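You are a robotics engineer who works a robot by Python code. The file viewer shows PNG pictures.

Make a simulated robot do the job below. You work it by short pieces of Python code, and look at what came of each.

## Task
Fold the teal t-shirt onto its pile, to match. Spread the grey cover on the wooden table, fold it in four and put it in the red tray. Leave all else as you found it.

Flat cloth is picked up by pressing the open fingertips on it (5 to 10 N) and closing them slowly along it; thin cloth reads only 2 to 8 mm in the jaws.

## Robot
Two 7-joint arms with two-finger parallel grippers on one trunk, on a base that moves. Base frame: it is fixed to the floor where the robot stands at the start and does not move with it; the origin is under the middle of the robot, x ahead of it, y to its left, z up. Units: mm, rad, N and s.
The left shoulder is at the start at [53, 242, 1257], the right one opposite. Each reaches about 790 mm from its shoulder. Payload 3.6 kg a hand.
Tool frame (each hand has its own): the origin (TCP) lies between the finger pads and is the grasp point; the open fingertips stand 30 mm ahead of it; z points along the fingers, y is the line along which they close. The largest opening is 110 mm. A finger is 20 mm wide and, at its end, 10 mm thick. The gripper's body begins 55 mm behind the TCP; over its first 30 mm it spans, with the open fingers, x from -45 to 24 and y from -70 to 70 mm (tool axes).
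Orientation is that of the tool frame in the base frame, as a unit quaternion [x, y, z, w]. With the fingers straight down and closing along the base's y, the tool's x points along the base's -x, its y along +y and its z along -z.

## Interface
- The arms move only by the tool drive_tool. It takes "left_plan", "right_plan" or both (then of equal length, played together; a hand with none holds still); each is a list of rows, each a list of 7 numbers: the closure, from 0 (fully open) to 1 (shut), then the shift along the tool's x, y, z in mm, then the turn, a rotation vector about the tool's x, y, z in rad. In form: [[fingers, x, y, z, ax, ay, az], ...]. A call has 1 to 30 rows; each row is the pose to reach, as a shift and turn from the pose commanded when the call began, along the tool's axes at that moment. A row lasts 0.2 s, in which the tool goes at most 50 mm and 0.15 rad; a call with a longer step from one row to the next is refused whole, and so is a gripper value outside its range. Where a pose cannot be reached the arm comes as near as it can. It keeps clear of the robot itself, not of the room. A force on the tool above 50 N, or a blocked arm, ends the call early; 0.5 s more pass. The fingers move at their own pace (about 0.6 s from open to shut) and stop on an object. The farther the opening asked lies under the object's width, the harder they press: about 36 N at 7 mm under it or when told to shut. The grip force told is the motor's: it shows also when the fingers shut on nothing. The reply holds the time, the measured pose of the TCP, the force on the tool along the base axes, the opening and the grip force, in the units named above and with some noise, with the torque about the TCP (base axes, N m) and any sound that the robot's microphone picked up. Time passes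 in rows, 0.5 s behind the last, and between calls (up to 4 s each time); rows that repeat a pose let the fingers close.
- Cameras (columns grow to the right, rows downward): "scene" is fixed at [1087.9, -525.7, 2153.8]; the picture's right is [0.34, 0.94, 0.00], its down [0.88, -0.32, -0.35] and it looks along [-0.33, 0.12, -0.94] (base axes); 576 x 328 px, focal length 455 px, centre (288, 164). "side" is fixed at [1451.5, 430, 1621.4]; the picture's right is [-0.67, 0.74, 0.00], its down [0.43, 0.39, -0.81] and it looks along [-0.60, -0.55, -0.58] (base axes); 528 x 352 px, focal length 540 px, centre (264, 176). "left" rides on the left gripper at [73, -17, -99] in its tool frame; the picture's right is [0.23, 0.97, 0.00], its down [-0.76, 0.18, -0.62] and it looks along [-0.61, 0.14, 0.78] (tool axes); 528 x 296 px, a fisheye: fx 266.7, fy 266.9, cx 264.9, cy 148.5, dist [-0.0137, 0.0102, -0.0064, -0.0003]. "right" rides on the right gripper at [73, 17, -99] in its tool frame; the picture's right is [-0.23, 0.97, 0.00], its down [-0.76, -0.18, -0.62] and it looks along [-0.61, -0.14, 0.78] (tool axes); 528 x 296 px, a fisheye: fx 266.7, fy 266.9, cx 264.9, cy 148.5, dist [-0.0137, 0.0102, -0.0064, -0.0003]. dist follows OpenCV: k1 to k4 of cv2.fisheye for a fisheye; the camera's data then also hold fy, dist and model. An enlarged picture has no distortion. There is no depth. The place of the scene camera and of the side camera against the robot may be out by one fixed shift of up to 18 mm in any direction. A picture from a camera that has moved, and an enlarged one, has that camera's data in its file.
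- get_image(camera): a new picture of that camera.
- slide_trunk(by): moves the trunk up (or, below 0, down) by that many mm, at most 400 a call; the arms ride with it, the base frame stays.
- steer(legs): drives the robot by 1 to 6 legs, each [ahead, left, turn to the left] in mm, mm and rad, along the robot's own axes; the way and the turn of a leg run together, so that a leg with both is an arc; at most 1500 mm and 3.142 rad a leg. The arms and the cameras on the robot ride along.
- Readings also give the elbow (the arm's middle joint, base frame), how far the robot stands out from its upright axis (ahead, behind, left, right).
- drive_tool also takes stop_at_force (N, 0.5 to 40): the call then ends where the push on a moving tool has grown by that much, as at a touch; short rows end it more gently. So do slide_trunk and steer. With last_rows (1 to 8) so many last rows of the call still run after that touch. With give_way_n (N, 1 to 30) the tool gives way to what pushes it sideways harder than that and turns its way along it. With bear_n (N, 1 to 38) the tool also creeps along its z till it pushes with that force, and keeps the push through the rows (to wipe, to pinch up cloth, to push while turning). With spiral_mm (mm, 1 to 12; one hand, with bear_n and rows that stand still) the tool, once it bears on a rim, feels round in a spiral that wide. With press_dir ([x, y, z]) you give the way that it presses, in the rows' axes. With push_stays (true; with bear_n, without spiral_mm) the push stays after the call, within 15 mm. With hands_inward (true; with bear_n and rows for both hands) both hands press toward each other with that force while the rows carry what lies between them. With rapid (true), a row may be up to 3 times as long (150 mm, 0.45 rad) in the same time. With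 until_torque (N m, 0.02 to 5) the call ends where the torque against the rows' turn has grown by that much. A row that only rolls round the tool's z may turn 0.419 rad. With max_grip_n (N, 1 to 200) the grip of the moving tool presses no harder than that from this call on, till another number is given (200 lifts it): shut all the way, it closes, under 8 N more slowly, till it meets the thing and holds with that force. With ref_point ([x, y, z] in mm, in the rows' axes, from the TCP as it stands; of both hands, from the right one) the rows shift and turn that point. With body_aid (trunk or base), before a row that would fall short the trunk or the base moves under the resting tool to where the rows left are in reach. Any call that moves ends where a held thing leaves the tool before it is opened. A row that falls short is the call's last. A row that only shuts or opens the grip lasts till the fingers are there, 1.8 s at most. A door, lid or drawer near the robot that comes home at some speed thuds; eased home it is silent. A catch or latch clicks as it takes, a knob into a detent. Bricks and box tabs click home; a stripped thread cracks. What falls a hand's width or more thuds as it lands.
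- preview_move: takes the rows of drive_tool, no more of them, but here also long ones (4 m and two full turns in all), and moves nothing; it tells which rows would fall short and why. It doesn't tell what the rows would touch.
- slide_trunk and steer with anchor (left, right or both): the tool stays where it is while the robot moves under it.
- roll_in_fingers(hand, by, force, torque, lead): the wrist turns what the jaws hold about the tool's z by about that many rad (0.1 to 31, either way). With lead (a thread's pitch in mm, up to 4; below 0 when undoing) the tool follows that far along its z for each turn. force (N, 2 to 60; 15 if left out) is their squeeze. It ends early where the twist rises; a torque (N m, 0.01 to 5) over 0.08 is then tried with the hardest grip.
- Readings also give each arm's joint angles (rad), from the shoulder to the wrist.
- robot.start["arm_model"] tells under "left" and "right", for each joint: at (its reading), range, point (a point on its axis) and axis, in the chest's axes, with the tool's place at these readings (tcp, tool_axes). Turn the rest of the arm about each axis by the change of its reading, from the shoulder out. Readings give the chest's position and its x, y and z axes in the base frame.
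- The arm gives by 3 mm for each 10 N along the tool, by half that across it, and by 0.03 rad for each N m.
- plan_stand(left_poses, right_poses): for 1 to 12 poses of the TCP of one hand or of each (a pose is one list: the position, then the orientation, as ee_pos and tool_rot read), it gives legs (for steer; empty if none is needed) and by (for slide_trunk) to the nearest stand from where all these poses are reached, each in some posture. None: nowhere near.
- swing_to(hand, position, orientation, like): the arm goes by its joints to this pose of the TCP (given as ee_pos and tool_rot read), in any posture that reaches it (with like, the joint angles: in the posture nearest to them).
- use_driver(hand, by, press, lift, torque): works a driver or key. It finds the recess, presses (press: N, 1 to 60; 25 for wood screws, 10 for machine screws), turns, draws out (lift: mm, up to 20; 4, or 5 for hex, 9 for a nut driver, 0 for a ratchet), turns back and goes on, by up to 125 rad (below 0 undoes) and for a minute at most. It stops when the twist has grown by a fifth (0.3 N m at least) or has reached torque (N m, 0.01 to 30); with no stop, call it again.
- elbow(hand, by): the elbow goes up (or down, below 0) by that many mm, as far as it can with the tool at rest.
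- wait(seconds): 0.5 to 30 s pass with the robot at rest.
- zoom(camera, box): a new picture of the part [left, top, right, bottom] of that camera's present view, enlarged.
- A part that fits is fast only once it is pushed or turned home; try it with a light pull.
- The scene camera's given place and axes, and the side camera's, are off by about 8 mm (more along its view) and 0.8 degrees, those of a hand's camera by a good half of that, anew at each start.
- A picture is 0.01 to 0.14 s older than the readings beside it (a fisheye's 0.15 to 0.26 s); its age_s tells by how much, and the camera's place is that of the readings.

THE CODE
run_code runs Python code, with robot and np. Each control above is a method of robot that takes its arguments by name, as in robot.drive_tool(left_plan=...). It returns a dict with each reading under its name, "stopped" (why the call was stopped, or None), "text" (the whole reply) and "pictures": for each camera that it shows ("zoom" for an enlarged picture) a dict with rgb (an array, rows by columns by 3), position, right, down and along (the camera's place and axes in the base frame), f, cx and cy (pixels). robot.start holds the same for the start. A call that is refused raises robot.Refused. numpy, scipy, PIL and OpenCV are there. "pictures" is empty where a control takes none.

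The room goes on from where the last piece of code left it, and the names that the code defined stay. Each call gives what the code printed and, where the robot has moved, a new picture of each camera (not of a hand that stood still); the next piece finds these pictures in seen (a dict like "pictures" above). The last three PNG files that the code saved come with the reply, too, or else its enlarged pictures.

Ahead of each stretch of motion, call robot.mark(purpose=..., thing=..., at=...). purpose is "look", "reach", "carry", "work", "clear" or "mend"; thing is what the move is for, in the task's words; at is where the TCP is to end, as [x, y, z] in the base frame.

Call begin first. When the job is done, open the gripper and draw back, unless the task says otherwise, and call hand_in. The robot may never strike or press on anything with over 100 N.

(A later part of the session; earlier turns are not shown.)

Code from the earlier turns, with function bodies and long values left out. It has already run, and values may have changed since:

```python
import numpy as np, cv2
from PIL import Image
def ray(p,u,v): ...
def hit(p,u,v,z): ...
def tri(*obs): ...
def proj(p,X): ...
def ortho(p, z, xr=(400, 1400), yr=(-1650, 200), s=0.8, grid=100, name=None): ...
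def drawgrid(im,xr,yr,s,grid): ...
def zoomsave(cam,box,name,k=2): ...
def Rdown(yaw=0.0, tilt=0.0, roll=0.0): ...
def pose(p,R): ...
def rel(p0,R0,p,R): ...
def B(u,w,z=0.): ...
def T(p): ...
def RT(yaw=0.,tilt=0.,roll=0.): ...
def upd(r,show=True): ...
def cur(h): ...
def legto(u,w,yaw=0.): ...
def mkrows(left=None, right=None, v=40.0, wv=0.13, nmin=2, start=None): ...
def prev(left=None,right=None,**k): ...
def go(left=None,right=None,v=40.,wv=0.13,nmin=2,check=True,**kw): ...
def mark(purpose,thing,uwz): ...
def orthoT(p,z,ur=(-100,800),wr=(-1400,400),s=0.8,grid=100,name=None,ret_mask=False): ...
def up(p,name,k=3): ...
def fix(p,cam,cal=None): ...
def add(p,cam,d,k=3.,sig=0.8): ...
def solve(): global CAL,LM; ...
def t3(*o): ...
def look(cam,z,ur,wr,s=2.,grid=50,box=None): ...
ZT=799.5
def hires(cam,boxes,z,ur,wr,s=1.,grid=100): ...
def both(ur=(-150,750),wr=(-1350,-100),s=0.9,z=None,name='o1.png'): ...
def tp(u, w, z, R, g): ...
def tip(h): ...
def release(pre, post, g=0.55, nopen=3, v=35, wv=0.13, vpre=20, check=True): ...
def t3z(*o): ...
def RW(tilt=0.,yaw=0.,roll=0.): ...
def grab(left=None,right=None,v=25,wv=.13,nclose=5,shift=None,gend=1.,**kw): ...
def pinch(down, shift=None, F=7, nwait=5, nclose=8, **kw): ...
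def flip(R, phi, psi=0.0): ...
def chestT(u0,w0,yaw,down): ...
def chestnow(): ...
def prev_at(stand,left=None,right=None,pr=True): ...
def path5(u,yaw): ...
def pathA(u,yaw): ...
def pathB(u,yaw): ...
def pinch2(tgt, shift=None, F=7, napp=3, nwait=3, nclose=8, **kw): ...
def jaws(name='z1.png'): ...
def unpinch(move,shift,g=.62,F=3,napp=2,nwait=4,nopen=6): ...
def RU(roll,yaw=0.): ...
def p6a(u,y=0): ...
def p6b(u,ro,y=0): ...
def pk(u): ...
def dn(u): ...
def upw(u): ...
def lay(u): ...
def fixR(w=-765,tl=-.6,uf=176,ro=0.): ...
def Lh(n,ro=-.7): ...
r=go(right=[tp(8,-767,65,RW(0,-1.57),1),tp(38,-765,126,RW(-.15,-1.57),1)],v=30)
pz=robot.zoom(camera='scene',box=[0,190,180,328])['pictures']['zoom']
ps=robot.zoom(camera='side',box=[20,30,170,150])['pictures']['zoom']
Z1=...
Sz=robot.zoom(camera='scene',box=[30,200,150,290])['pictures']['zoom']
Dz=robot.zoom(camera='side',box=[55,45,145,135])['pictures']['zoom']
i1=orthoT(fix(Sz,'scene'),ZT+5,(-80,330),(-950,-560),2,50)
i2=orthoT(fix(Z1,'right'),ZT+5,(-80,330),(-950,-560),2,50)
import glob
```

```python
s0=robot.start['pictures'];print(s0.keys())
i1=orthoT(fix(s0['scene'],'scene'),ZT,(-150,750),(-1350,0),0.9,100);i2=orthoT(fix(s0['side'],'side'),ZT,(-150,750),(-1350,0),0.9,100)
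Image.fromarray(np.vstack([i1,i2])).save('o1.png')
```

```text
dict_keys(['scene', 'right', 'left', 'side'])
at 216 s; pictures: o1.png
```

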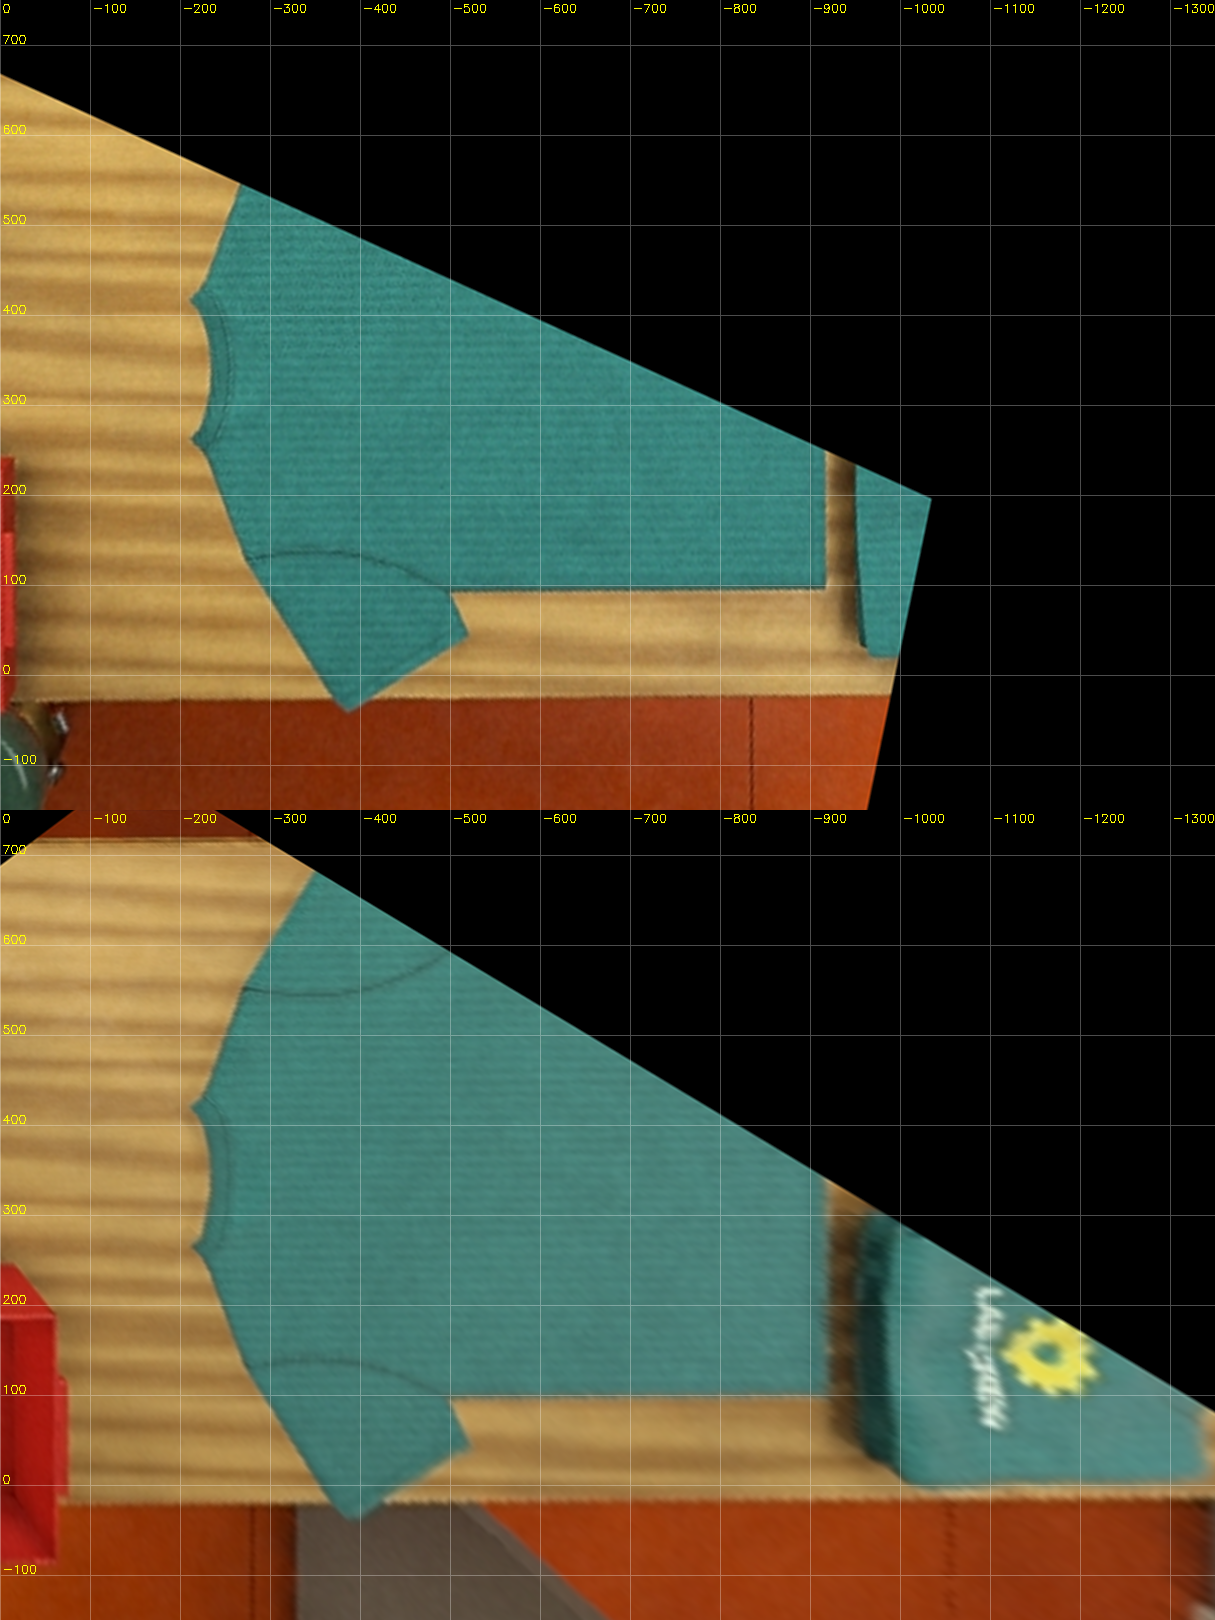

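```python
mark('mend','teal t-shirt',(138,-765,ZT+50))
Y=-1.57
W=[tp(0,-765,92,RW(.1,Y),1),tp(-26,-765,44,RW(.3,Y),1),tp(8,-765,60,RW(.2,Y),1),tp(46,-765,76,RW(-.1,Y),1),tp(88,-765,58,RW(-.45,Y),1),tp(122,-765,26,RW(-.65,Y),1)]
if prev(right=W,v=24):
    r=go(right=W,v=24)
    print(tip('right'))
    i1,pz=look('scene',ZT+5,(-80,400),(-1050,-520),1.6,50,box=[0,190,180,328])
    i2,p2=look('right',ZT+5,(-80,400),(-1050,-520),1.6,50)
    Image.fromarray(np.hstack([i1,i2])).save('o1.png');up(p2,'r.png',2.5);up(pz,'z2.png',2)
```

```text
16 rows: right hand would fall short: row 5, 6, 7 (row 5: the arm would meet the robot's body; short by 30.0 mm and 0.105 rad; another posture of the arm reaches the last pose; with body_aid the robot looks for a place from which the rows are in reach)
at 216 s; pictures: scene, side
```

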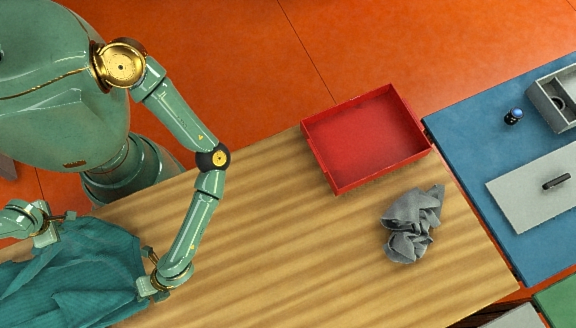

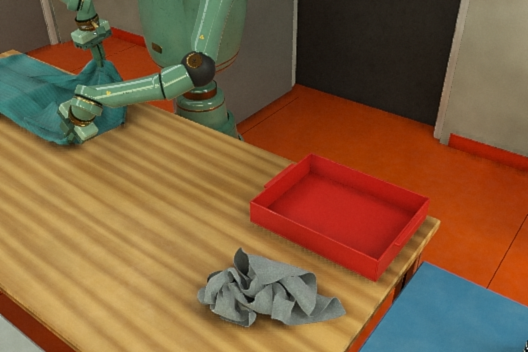

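```python
W=[tp(0,-765,92,RW(-.05,Y),1),tp(-24,-765,42,RW(0,Y),1),tp(8,-765,60,RW(0,Y),1),tp(46,-765,76,RW(-.15,Y),1),tp(88,-765,58,RW(-.45,Y),1),tp(122,-765,26,RW(-.65,Y),1)]
if prev(right=W,v=24):
    r=go(right=W,v=24)
    print(tip('right'))
    i1,pz=look('scene',ZT+5,(-80,400),(-1050,-520),1.6,50,box=[0,190,180,328])
    i2,p2=look('right',ZT+5,(-80,400),(-1050,-520),1.6,50)
    Image.fromarray(np.hstack([i1,i2])).save('o1.png');up(p2,'r.png',2.5);up(pz,'z2.png',2)
```

```text
15 rows: every row is in reach
left uwz [ 284.7 -626.4  836.4] F [0.0, 0.0, 0.4] w 6.1 gf 17.0 elb [  75. -314. 1045.]
right uwz [ 140.3 -764.7  849.2] F [-0.9, -0.1, 0.3] w 4.6 gf 35.9 elb [  48. -924. 1127.]
stopped: None | base [-253. -641.] -0.195 chest z 1239.0 t 219.0
["right joints allow a turn about the tool's z of: [4.887, -1.396]"]
[ 122.3 -764.7   25.7]
at 219 s; pictures: scene, right, side, o1.png, r.png, z2.png
```

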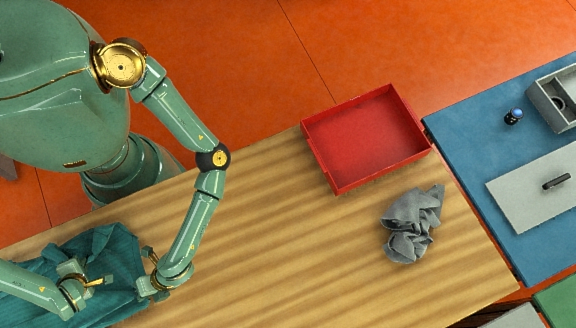

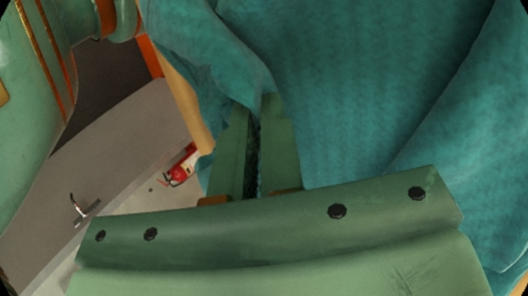

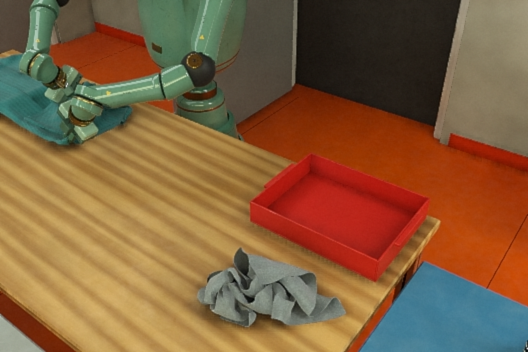

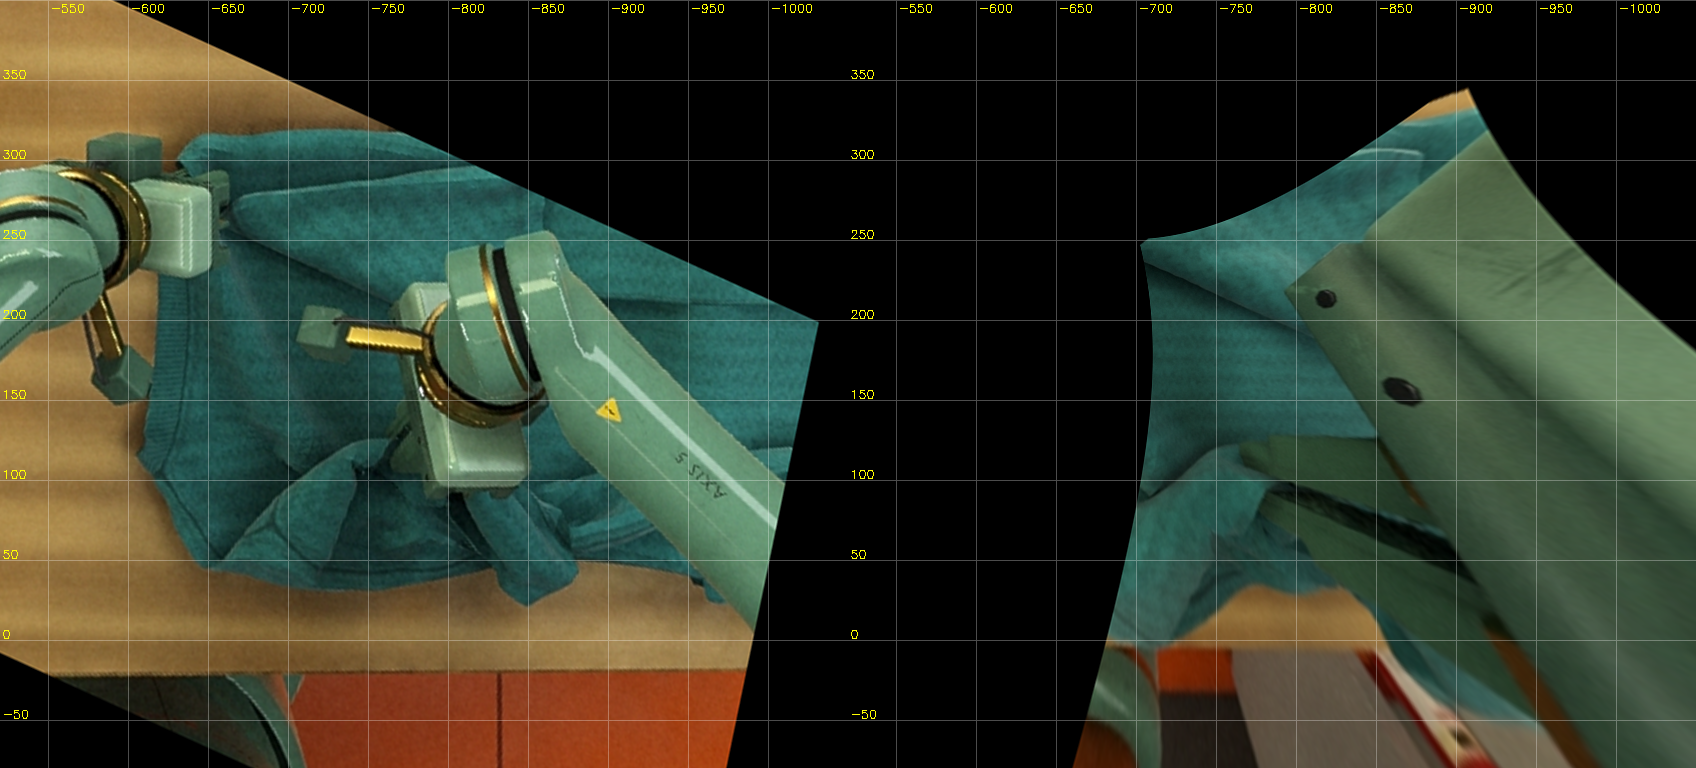

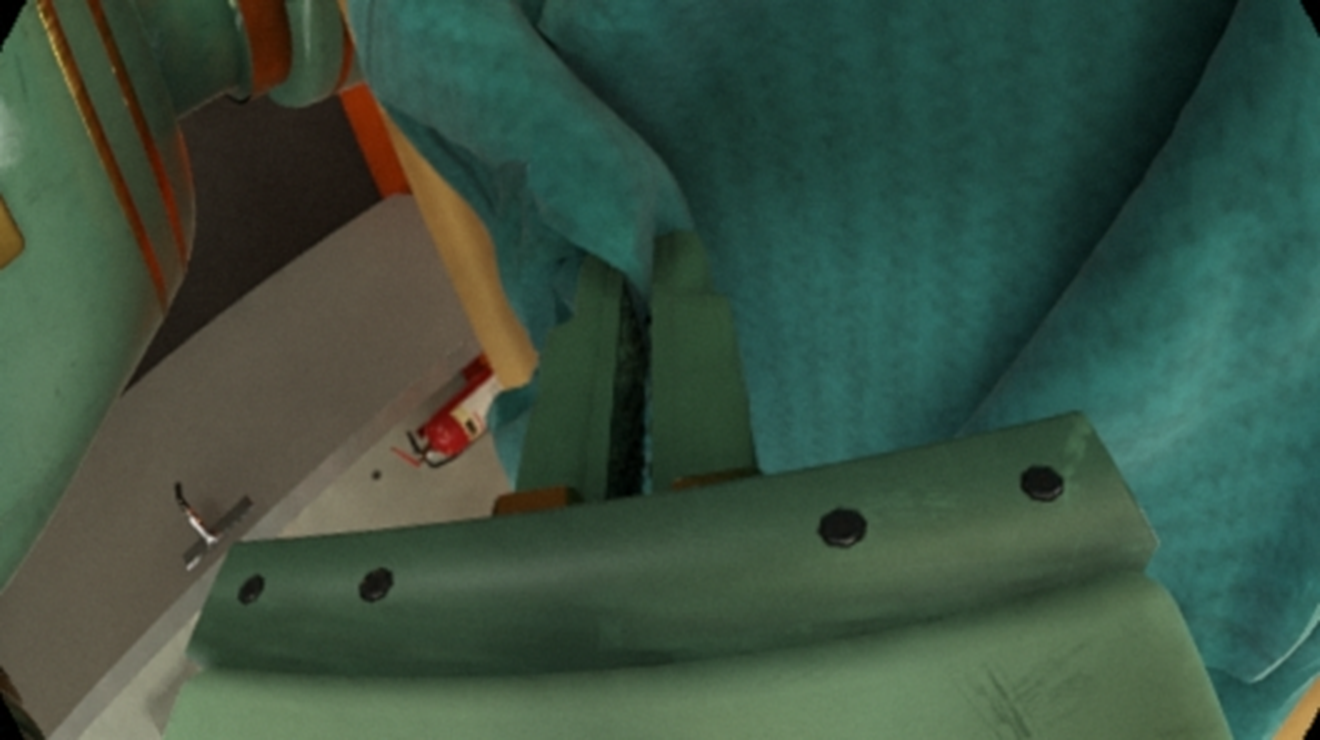

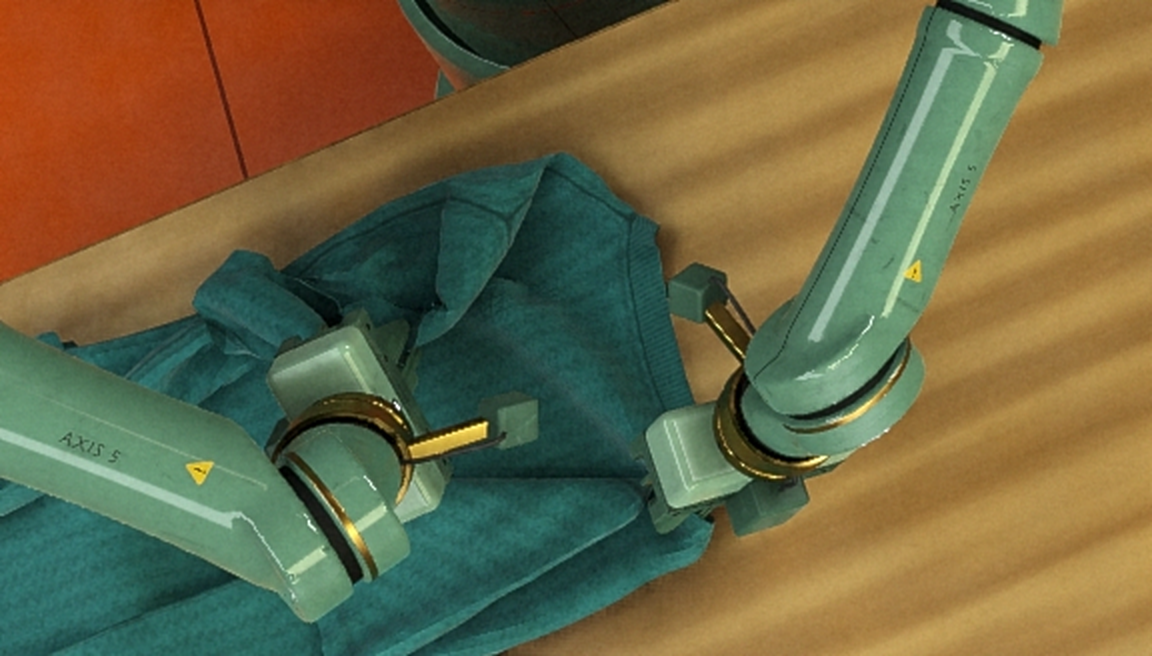

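```python
Sz=robot.zoom(camera='scene',box=[35,215,131,270])['pictures']['zoom'];up(Sz,'z2.png',2.6)
Dz=robot.zoom(camera='side',box=[55,60,143,119])['pictures']['zoom'];up(Dz,'z3.png',2)
```

```text
at 219 s; pictures: z2.png, z3.png
```

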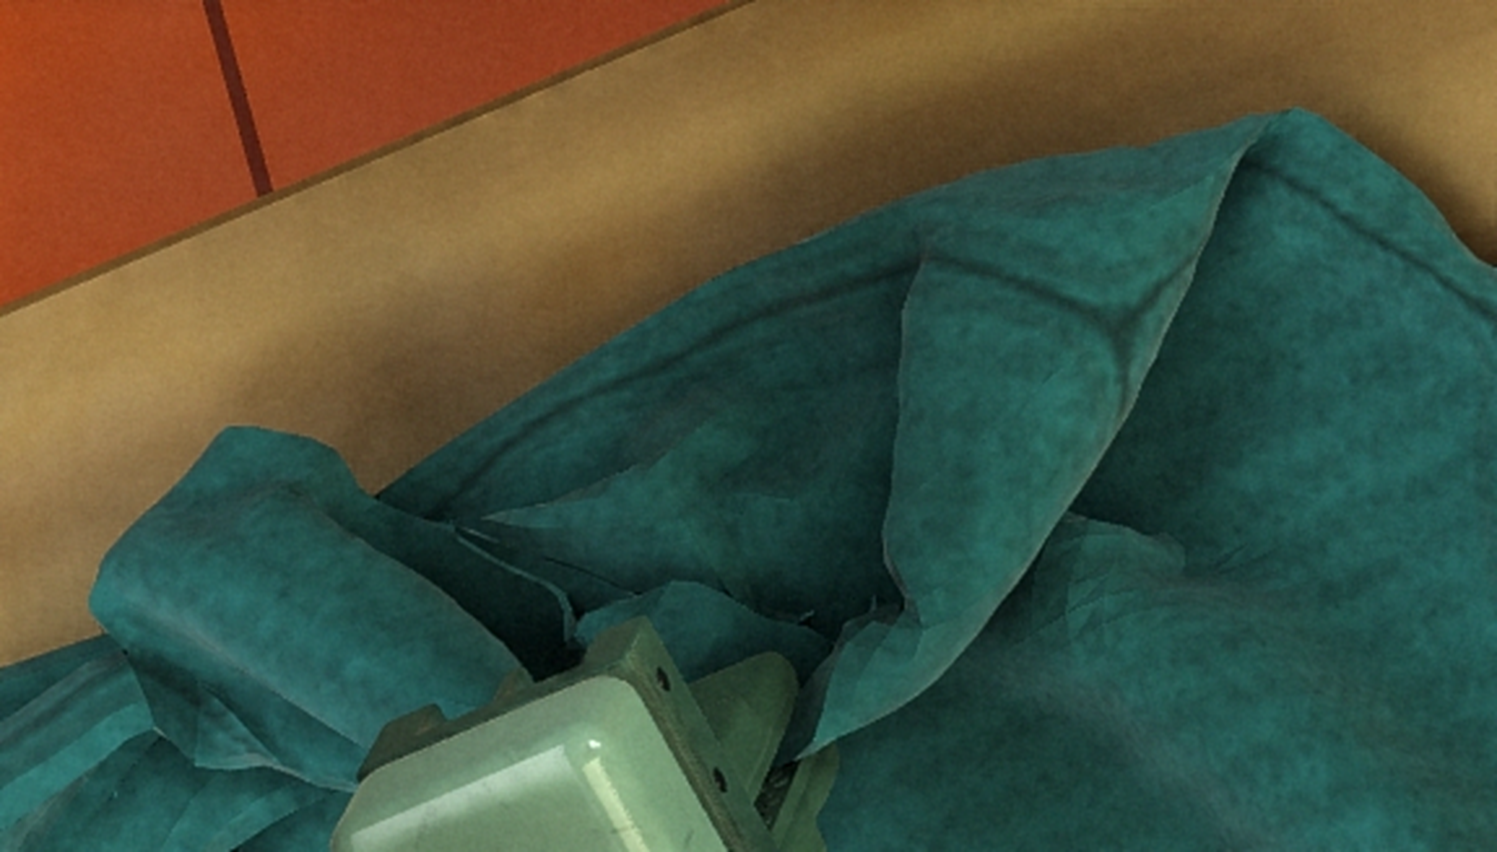

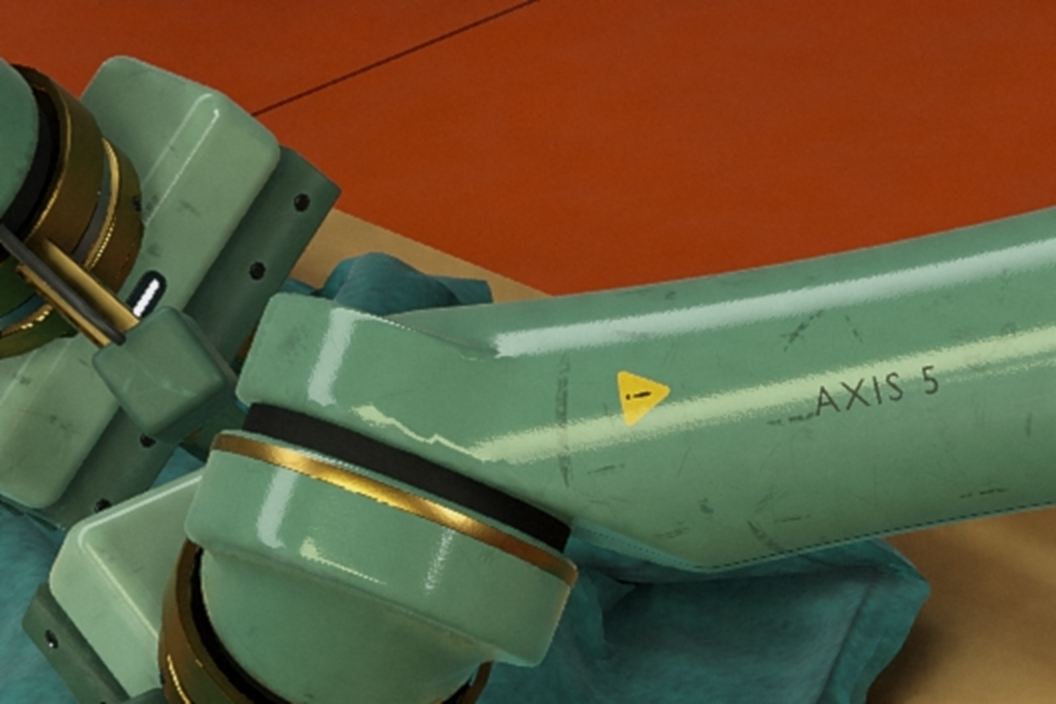

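```python
mark('mend','teal t-shirt',(110,-810,ZT+150))
r=release({'right':[tp(143,-765,22,RW(-.65,Y),1)]},{'right':[tp(165,-768,62,RW(-.5,Y),.62),tp(125,-800,120,RW(0,Y),.62)]},g=.62,nopen=3)
print(tip('right'))
Sz=robot.zoom(camera='scene',box=[15,210,135,290])['pictures']['zoom'];up(Sz,'z2.png',2.4)
i1,pz=look('scene',ZT+10,(-80,400),(-1050,-520),1.6,50,box=[0,190,180,328])
i2,p2=look('right',ZT+10,(-80,400),(-1050,-520),1.6,50)
Image.fromarray(np.hstack([i1,i2])).save('o1.png');up(p2,'r.png',2.5)
```

```text
left uwz [ 284.7 -626.4  836.2] F [0.0, -0.1, 0.1] w 6.1 gf 17.2 elb [  75. -314. 1045.]
right uwz [ 125.  -800.4  949.9] F [-0.2, -0.2, -0.3] w 41.8 gf 0.0 elb [   14. -1063.  1196.]
stopped: None | base [-253. -641.] -0.195 chest z 1239.3 t 222.9
["right joints allow a turn about the tool's z of: [4.189, -2.443]"]
[ 125.  -800.3  120.4]
at 224 s; pictures: scene, right, side, z2.png, o1.png, r.png
```

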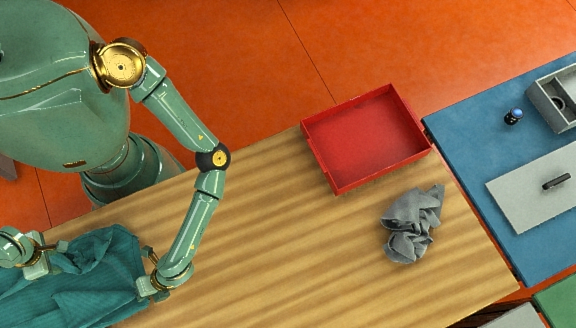

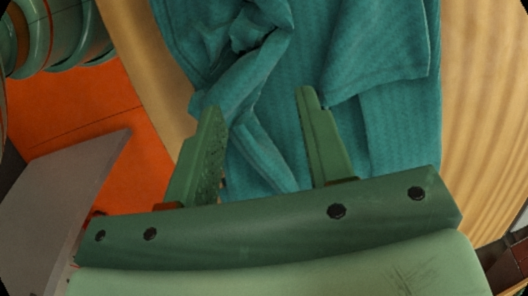

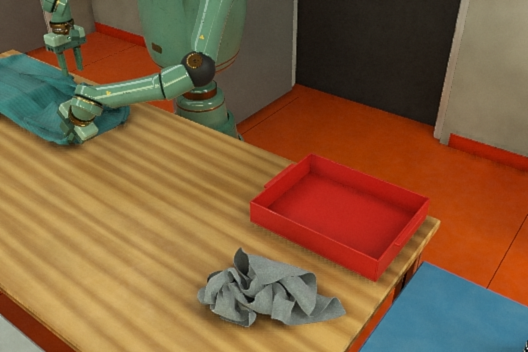

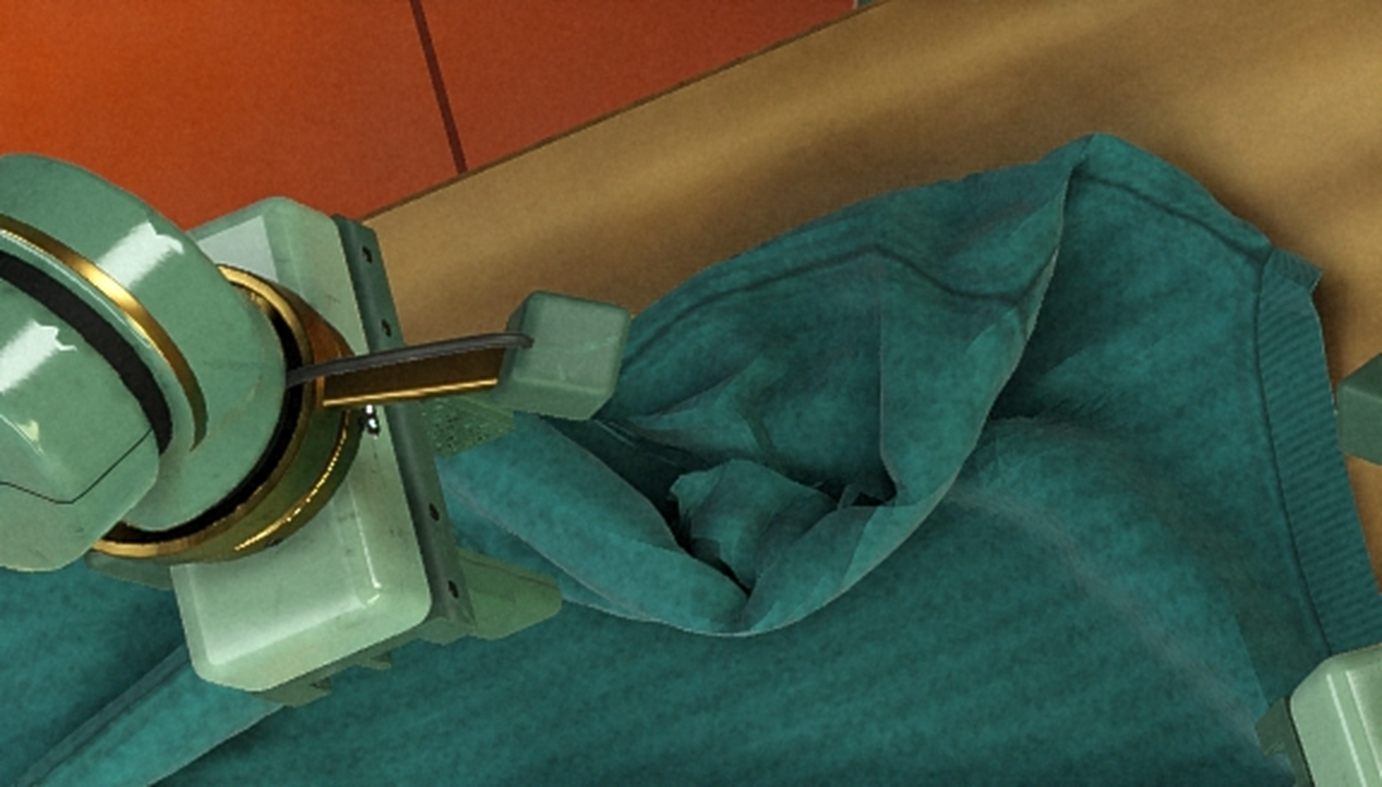

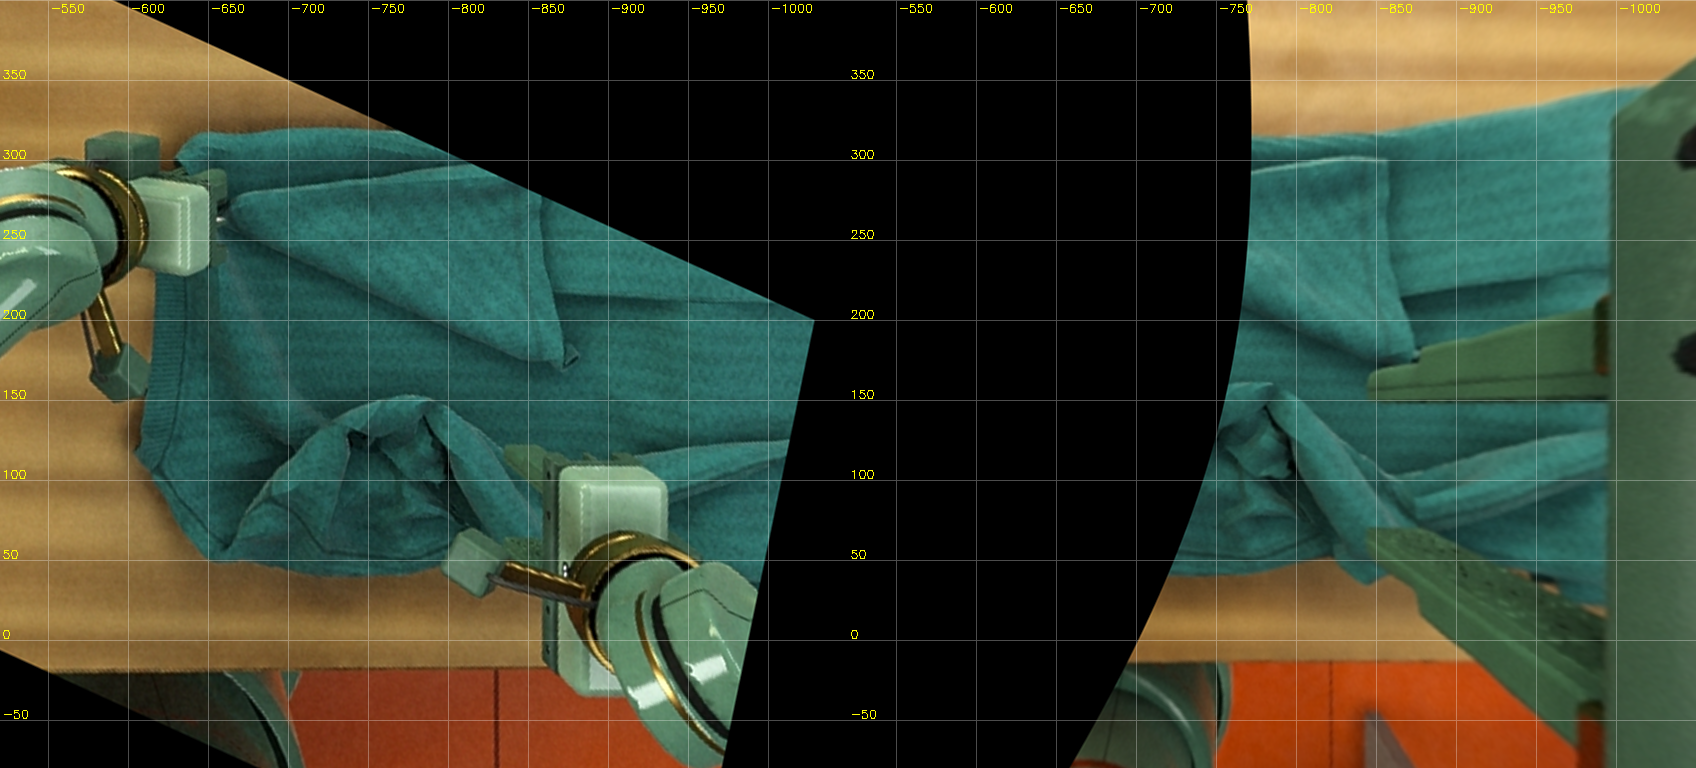

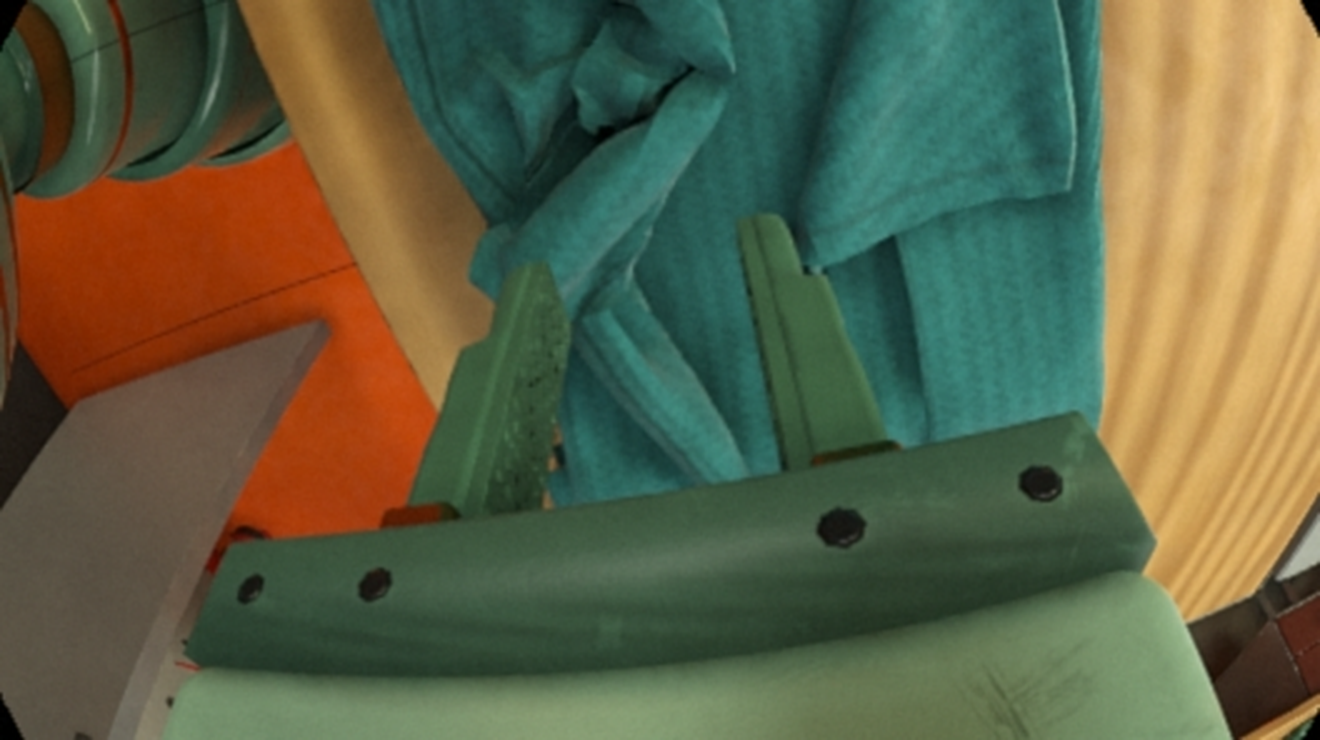

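```python
Z1=robot.zoom(camera='right',box=[170,0,310,130])['pictures']['zoom'];up(Z1,'z1.png',2.4)
Sz=robot.zoom(camera='scene',box=[45,230,111,285])['pictures']['zoom'];up(Sz,'z2.png',2.4)
Dz=robot.zoom(camera='side',box=[60,65,130,112])['pictures']['zoom'];up(Dz,'z3.png',2)
```

```text
at 225 s; pictures: z1.png, z2.png, z3.png
```

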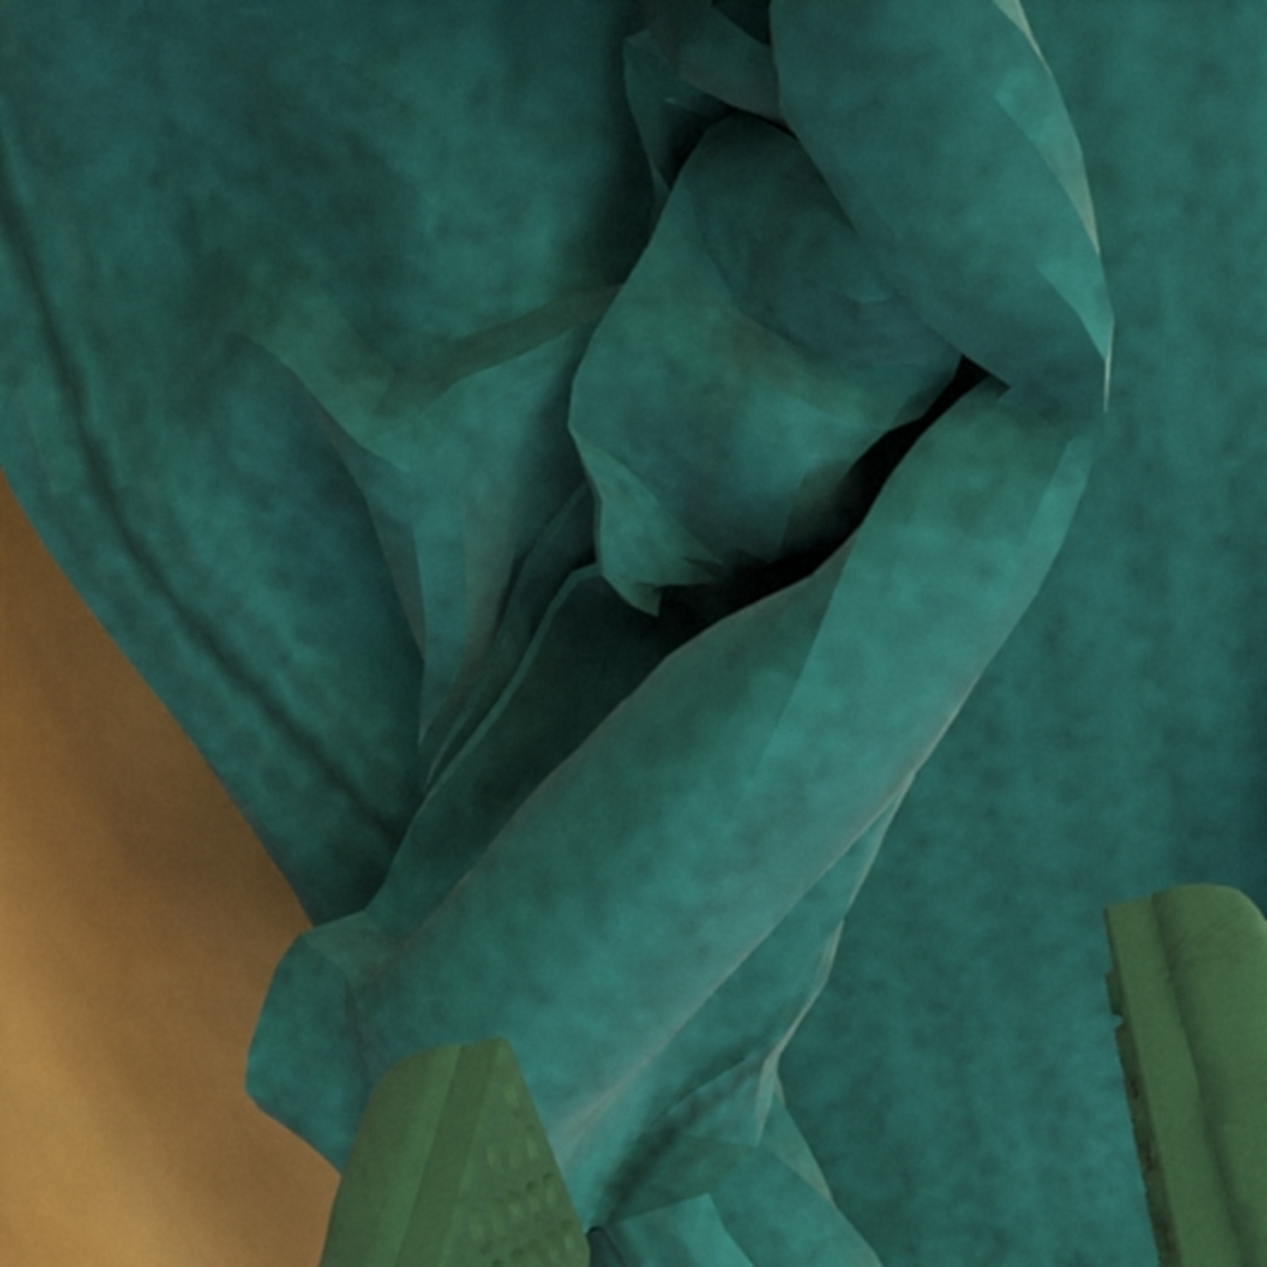

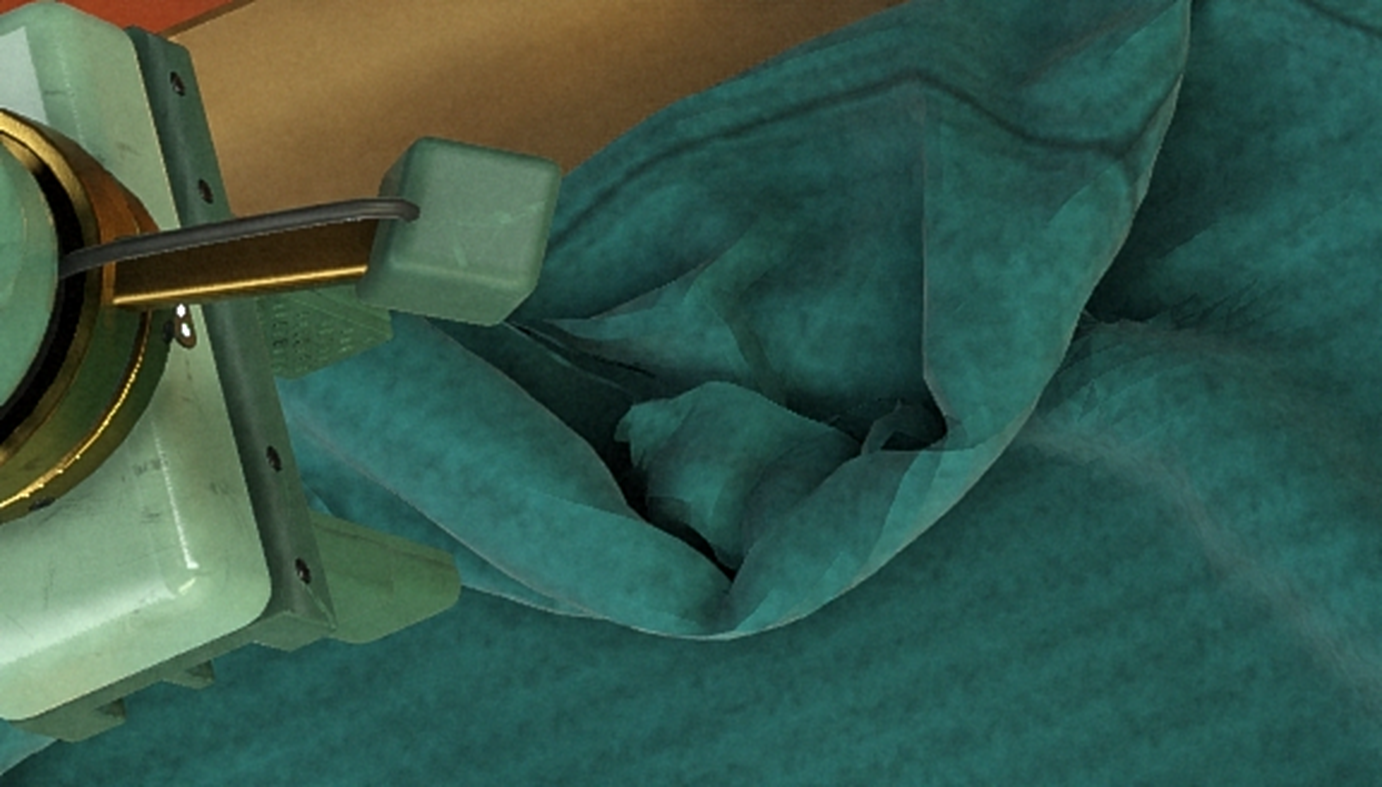

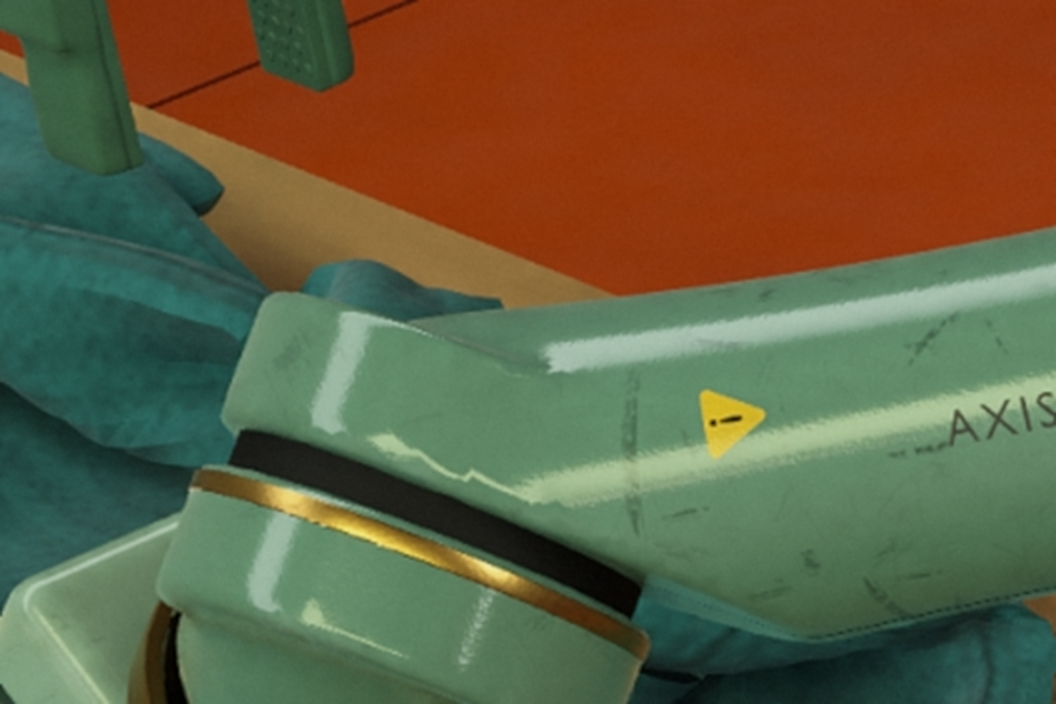

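```python
for n,a,b in[('mid corner',(572,425),(715,382)),('mid tip',(655,612),(620,437)),('mid tip2',(603,570),(632,405)),('mid top end',(740,115),(862,445)),('rim notch',(1005,385),(733,582)),('rim edge',(665,660),(570,420)),('rim2',(780,115),(865,455)),('cuff start',(425,785),(510,322)),('wrinkle',(245,335),(750,228))]:
    print(n,t3z((Z1,'right',*a,2.4),(Sz,'scene',*b,2.4)))
```

```text
mid corner (array([ 105., -773.,   22.]), [0.2, 0.2])
mid tip (array([ 108., -793.,   22.]), [0.2, 0.2])
mid tip2 (array([ 106., -786.,   31.]), [0.3, 0.3])
mid top end (array([ 129., -751.,   19.]), [0.6, 0.6])
rim notch (array([ 149., -777.,   34.]), [0.6, 0.6])
rim edge (array([ 115., -786.,   63.]), [0.4, 0.4])
rim2 (array([ 132., -751.,   21.]), [1.4, 1.4])
cuff start (array([  81., -802.,   35.]), [0.6, 0.6])
wrinkle (array([  78., -758.,   23.]), [0.8, 0.8])
at 225 s; pictures: none, as the robot has not moved
```

```python
mark('mend','teal t-shirt',(100,-770,ZT+70))
for tl in(.4,.3,.2):
    W=[tp(100,-775,85,RW(tl*.7,Y),.68),tp(104,-770,46,RW(tl,Y),.68)]
    if prev(right=W+[tp(116,-770,17,RW(tl,Y),.68),tp(150,-772,90,RW(0,Y),1),tp(265,-775,30,RW(-.2,Y),1)],v=28): break
print(tl)
r=go(right=W,v=28)
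print(tip('right'))
Z1=robot.zoom(camera='right',box=[160,0,400,170])['pictures']['zoom'];up(Z1,'z1.png',2)
Sz=robot.zoom(camera='scene',box=[45,230,111,285])['pictures']['zoom'];up(Sz,'z2.png',2)
```

```text
16 rows: every row is in reach
0.4
left uwz [ 284.6 -626.7  836.3] F [0.0, 0.0, 0.2] w 6.1 gf 17.2 elb [  75. -314. 1045.]
right uwz [  91.8 -770.3  873.6] F [0.0, -0.2, -0.2] w 34.6 gf 0.0 elb [   34. -1025.  1187.]
stopped: None | base [-253. -641.] -0.195 chest z 1239.6 t 226.4
["right joints allow a turn about the tool's z of: [3.142, -3.491]"]
[ 103.3 -770.3   46.4]
at 227 s; pictures: scene, right, side, z1.png, z2.png
```

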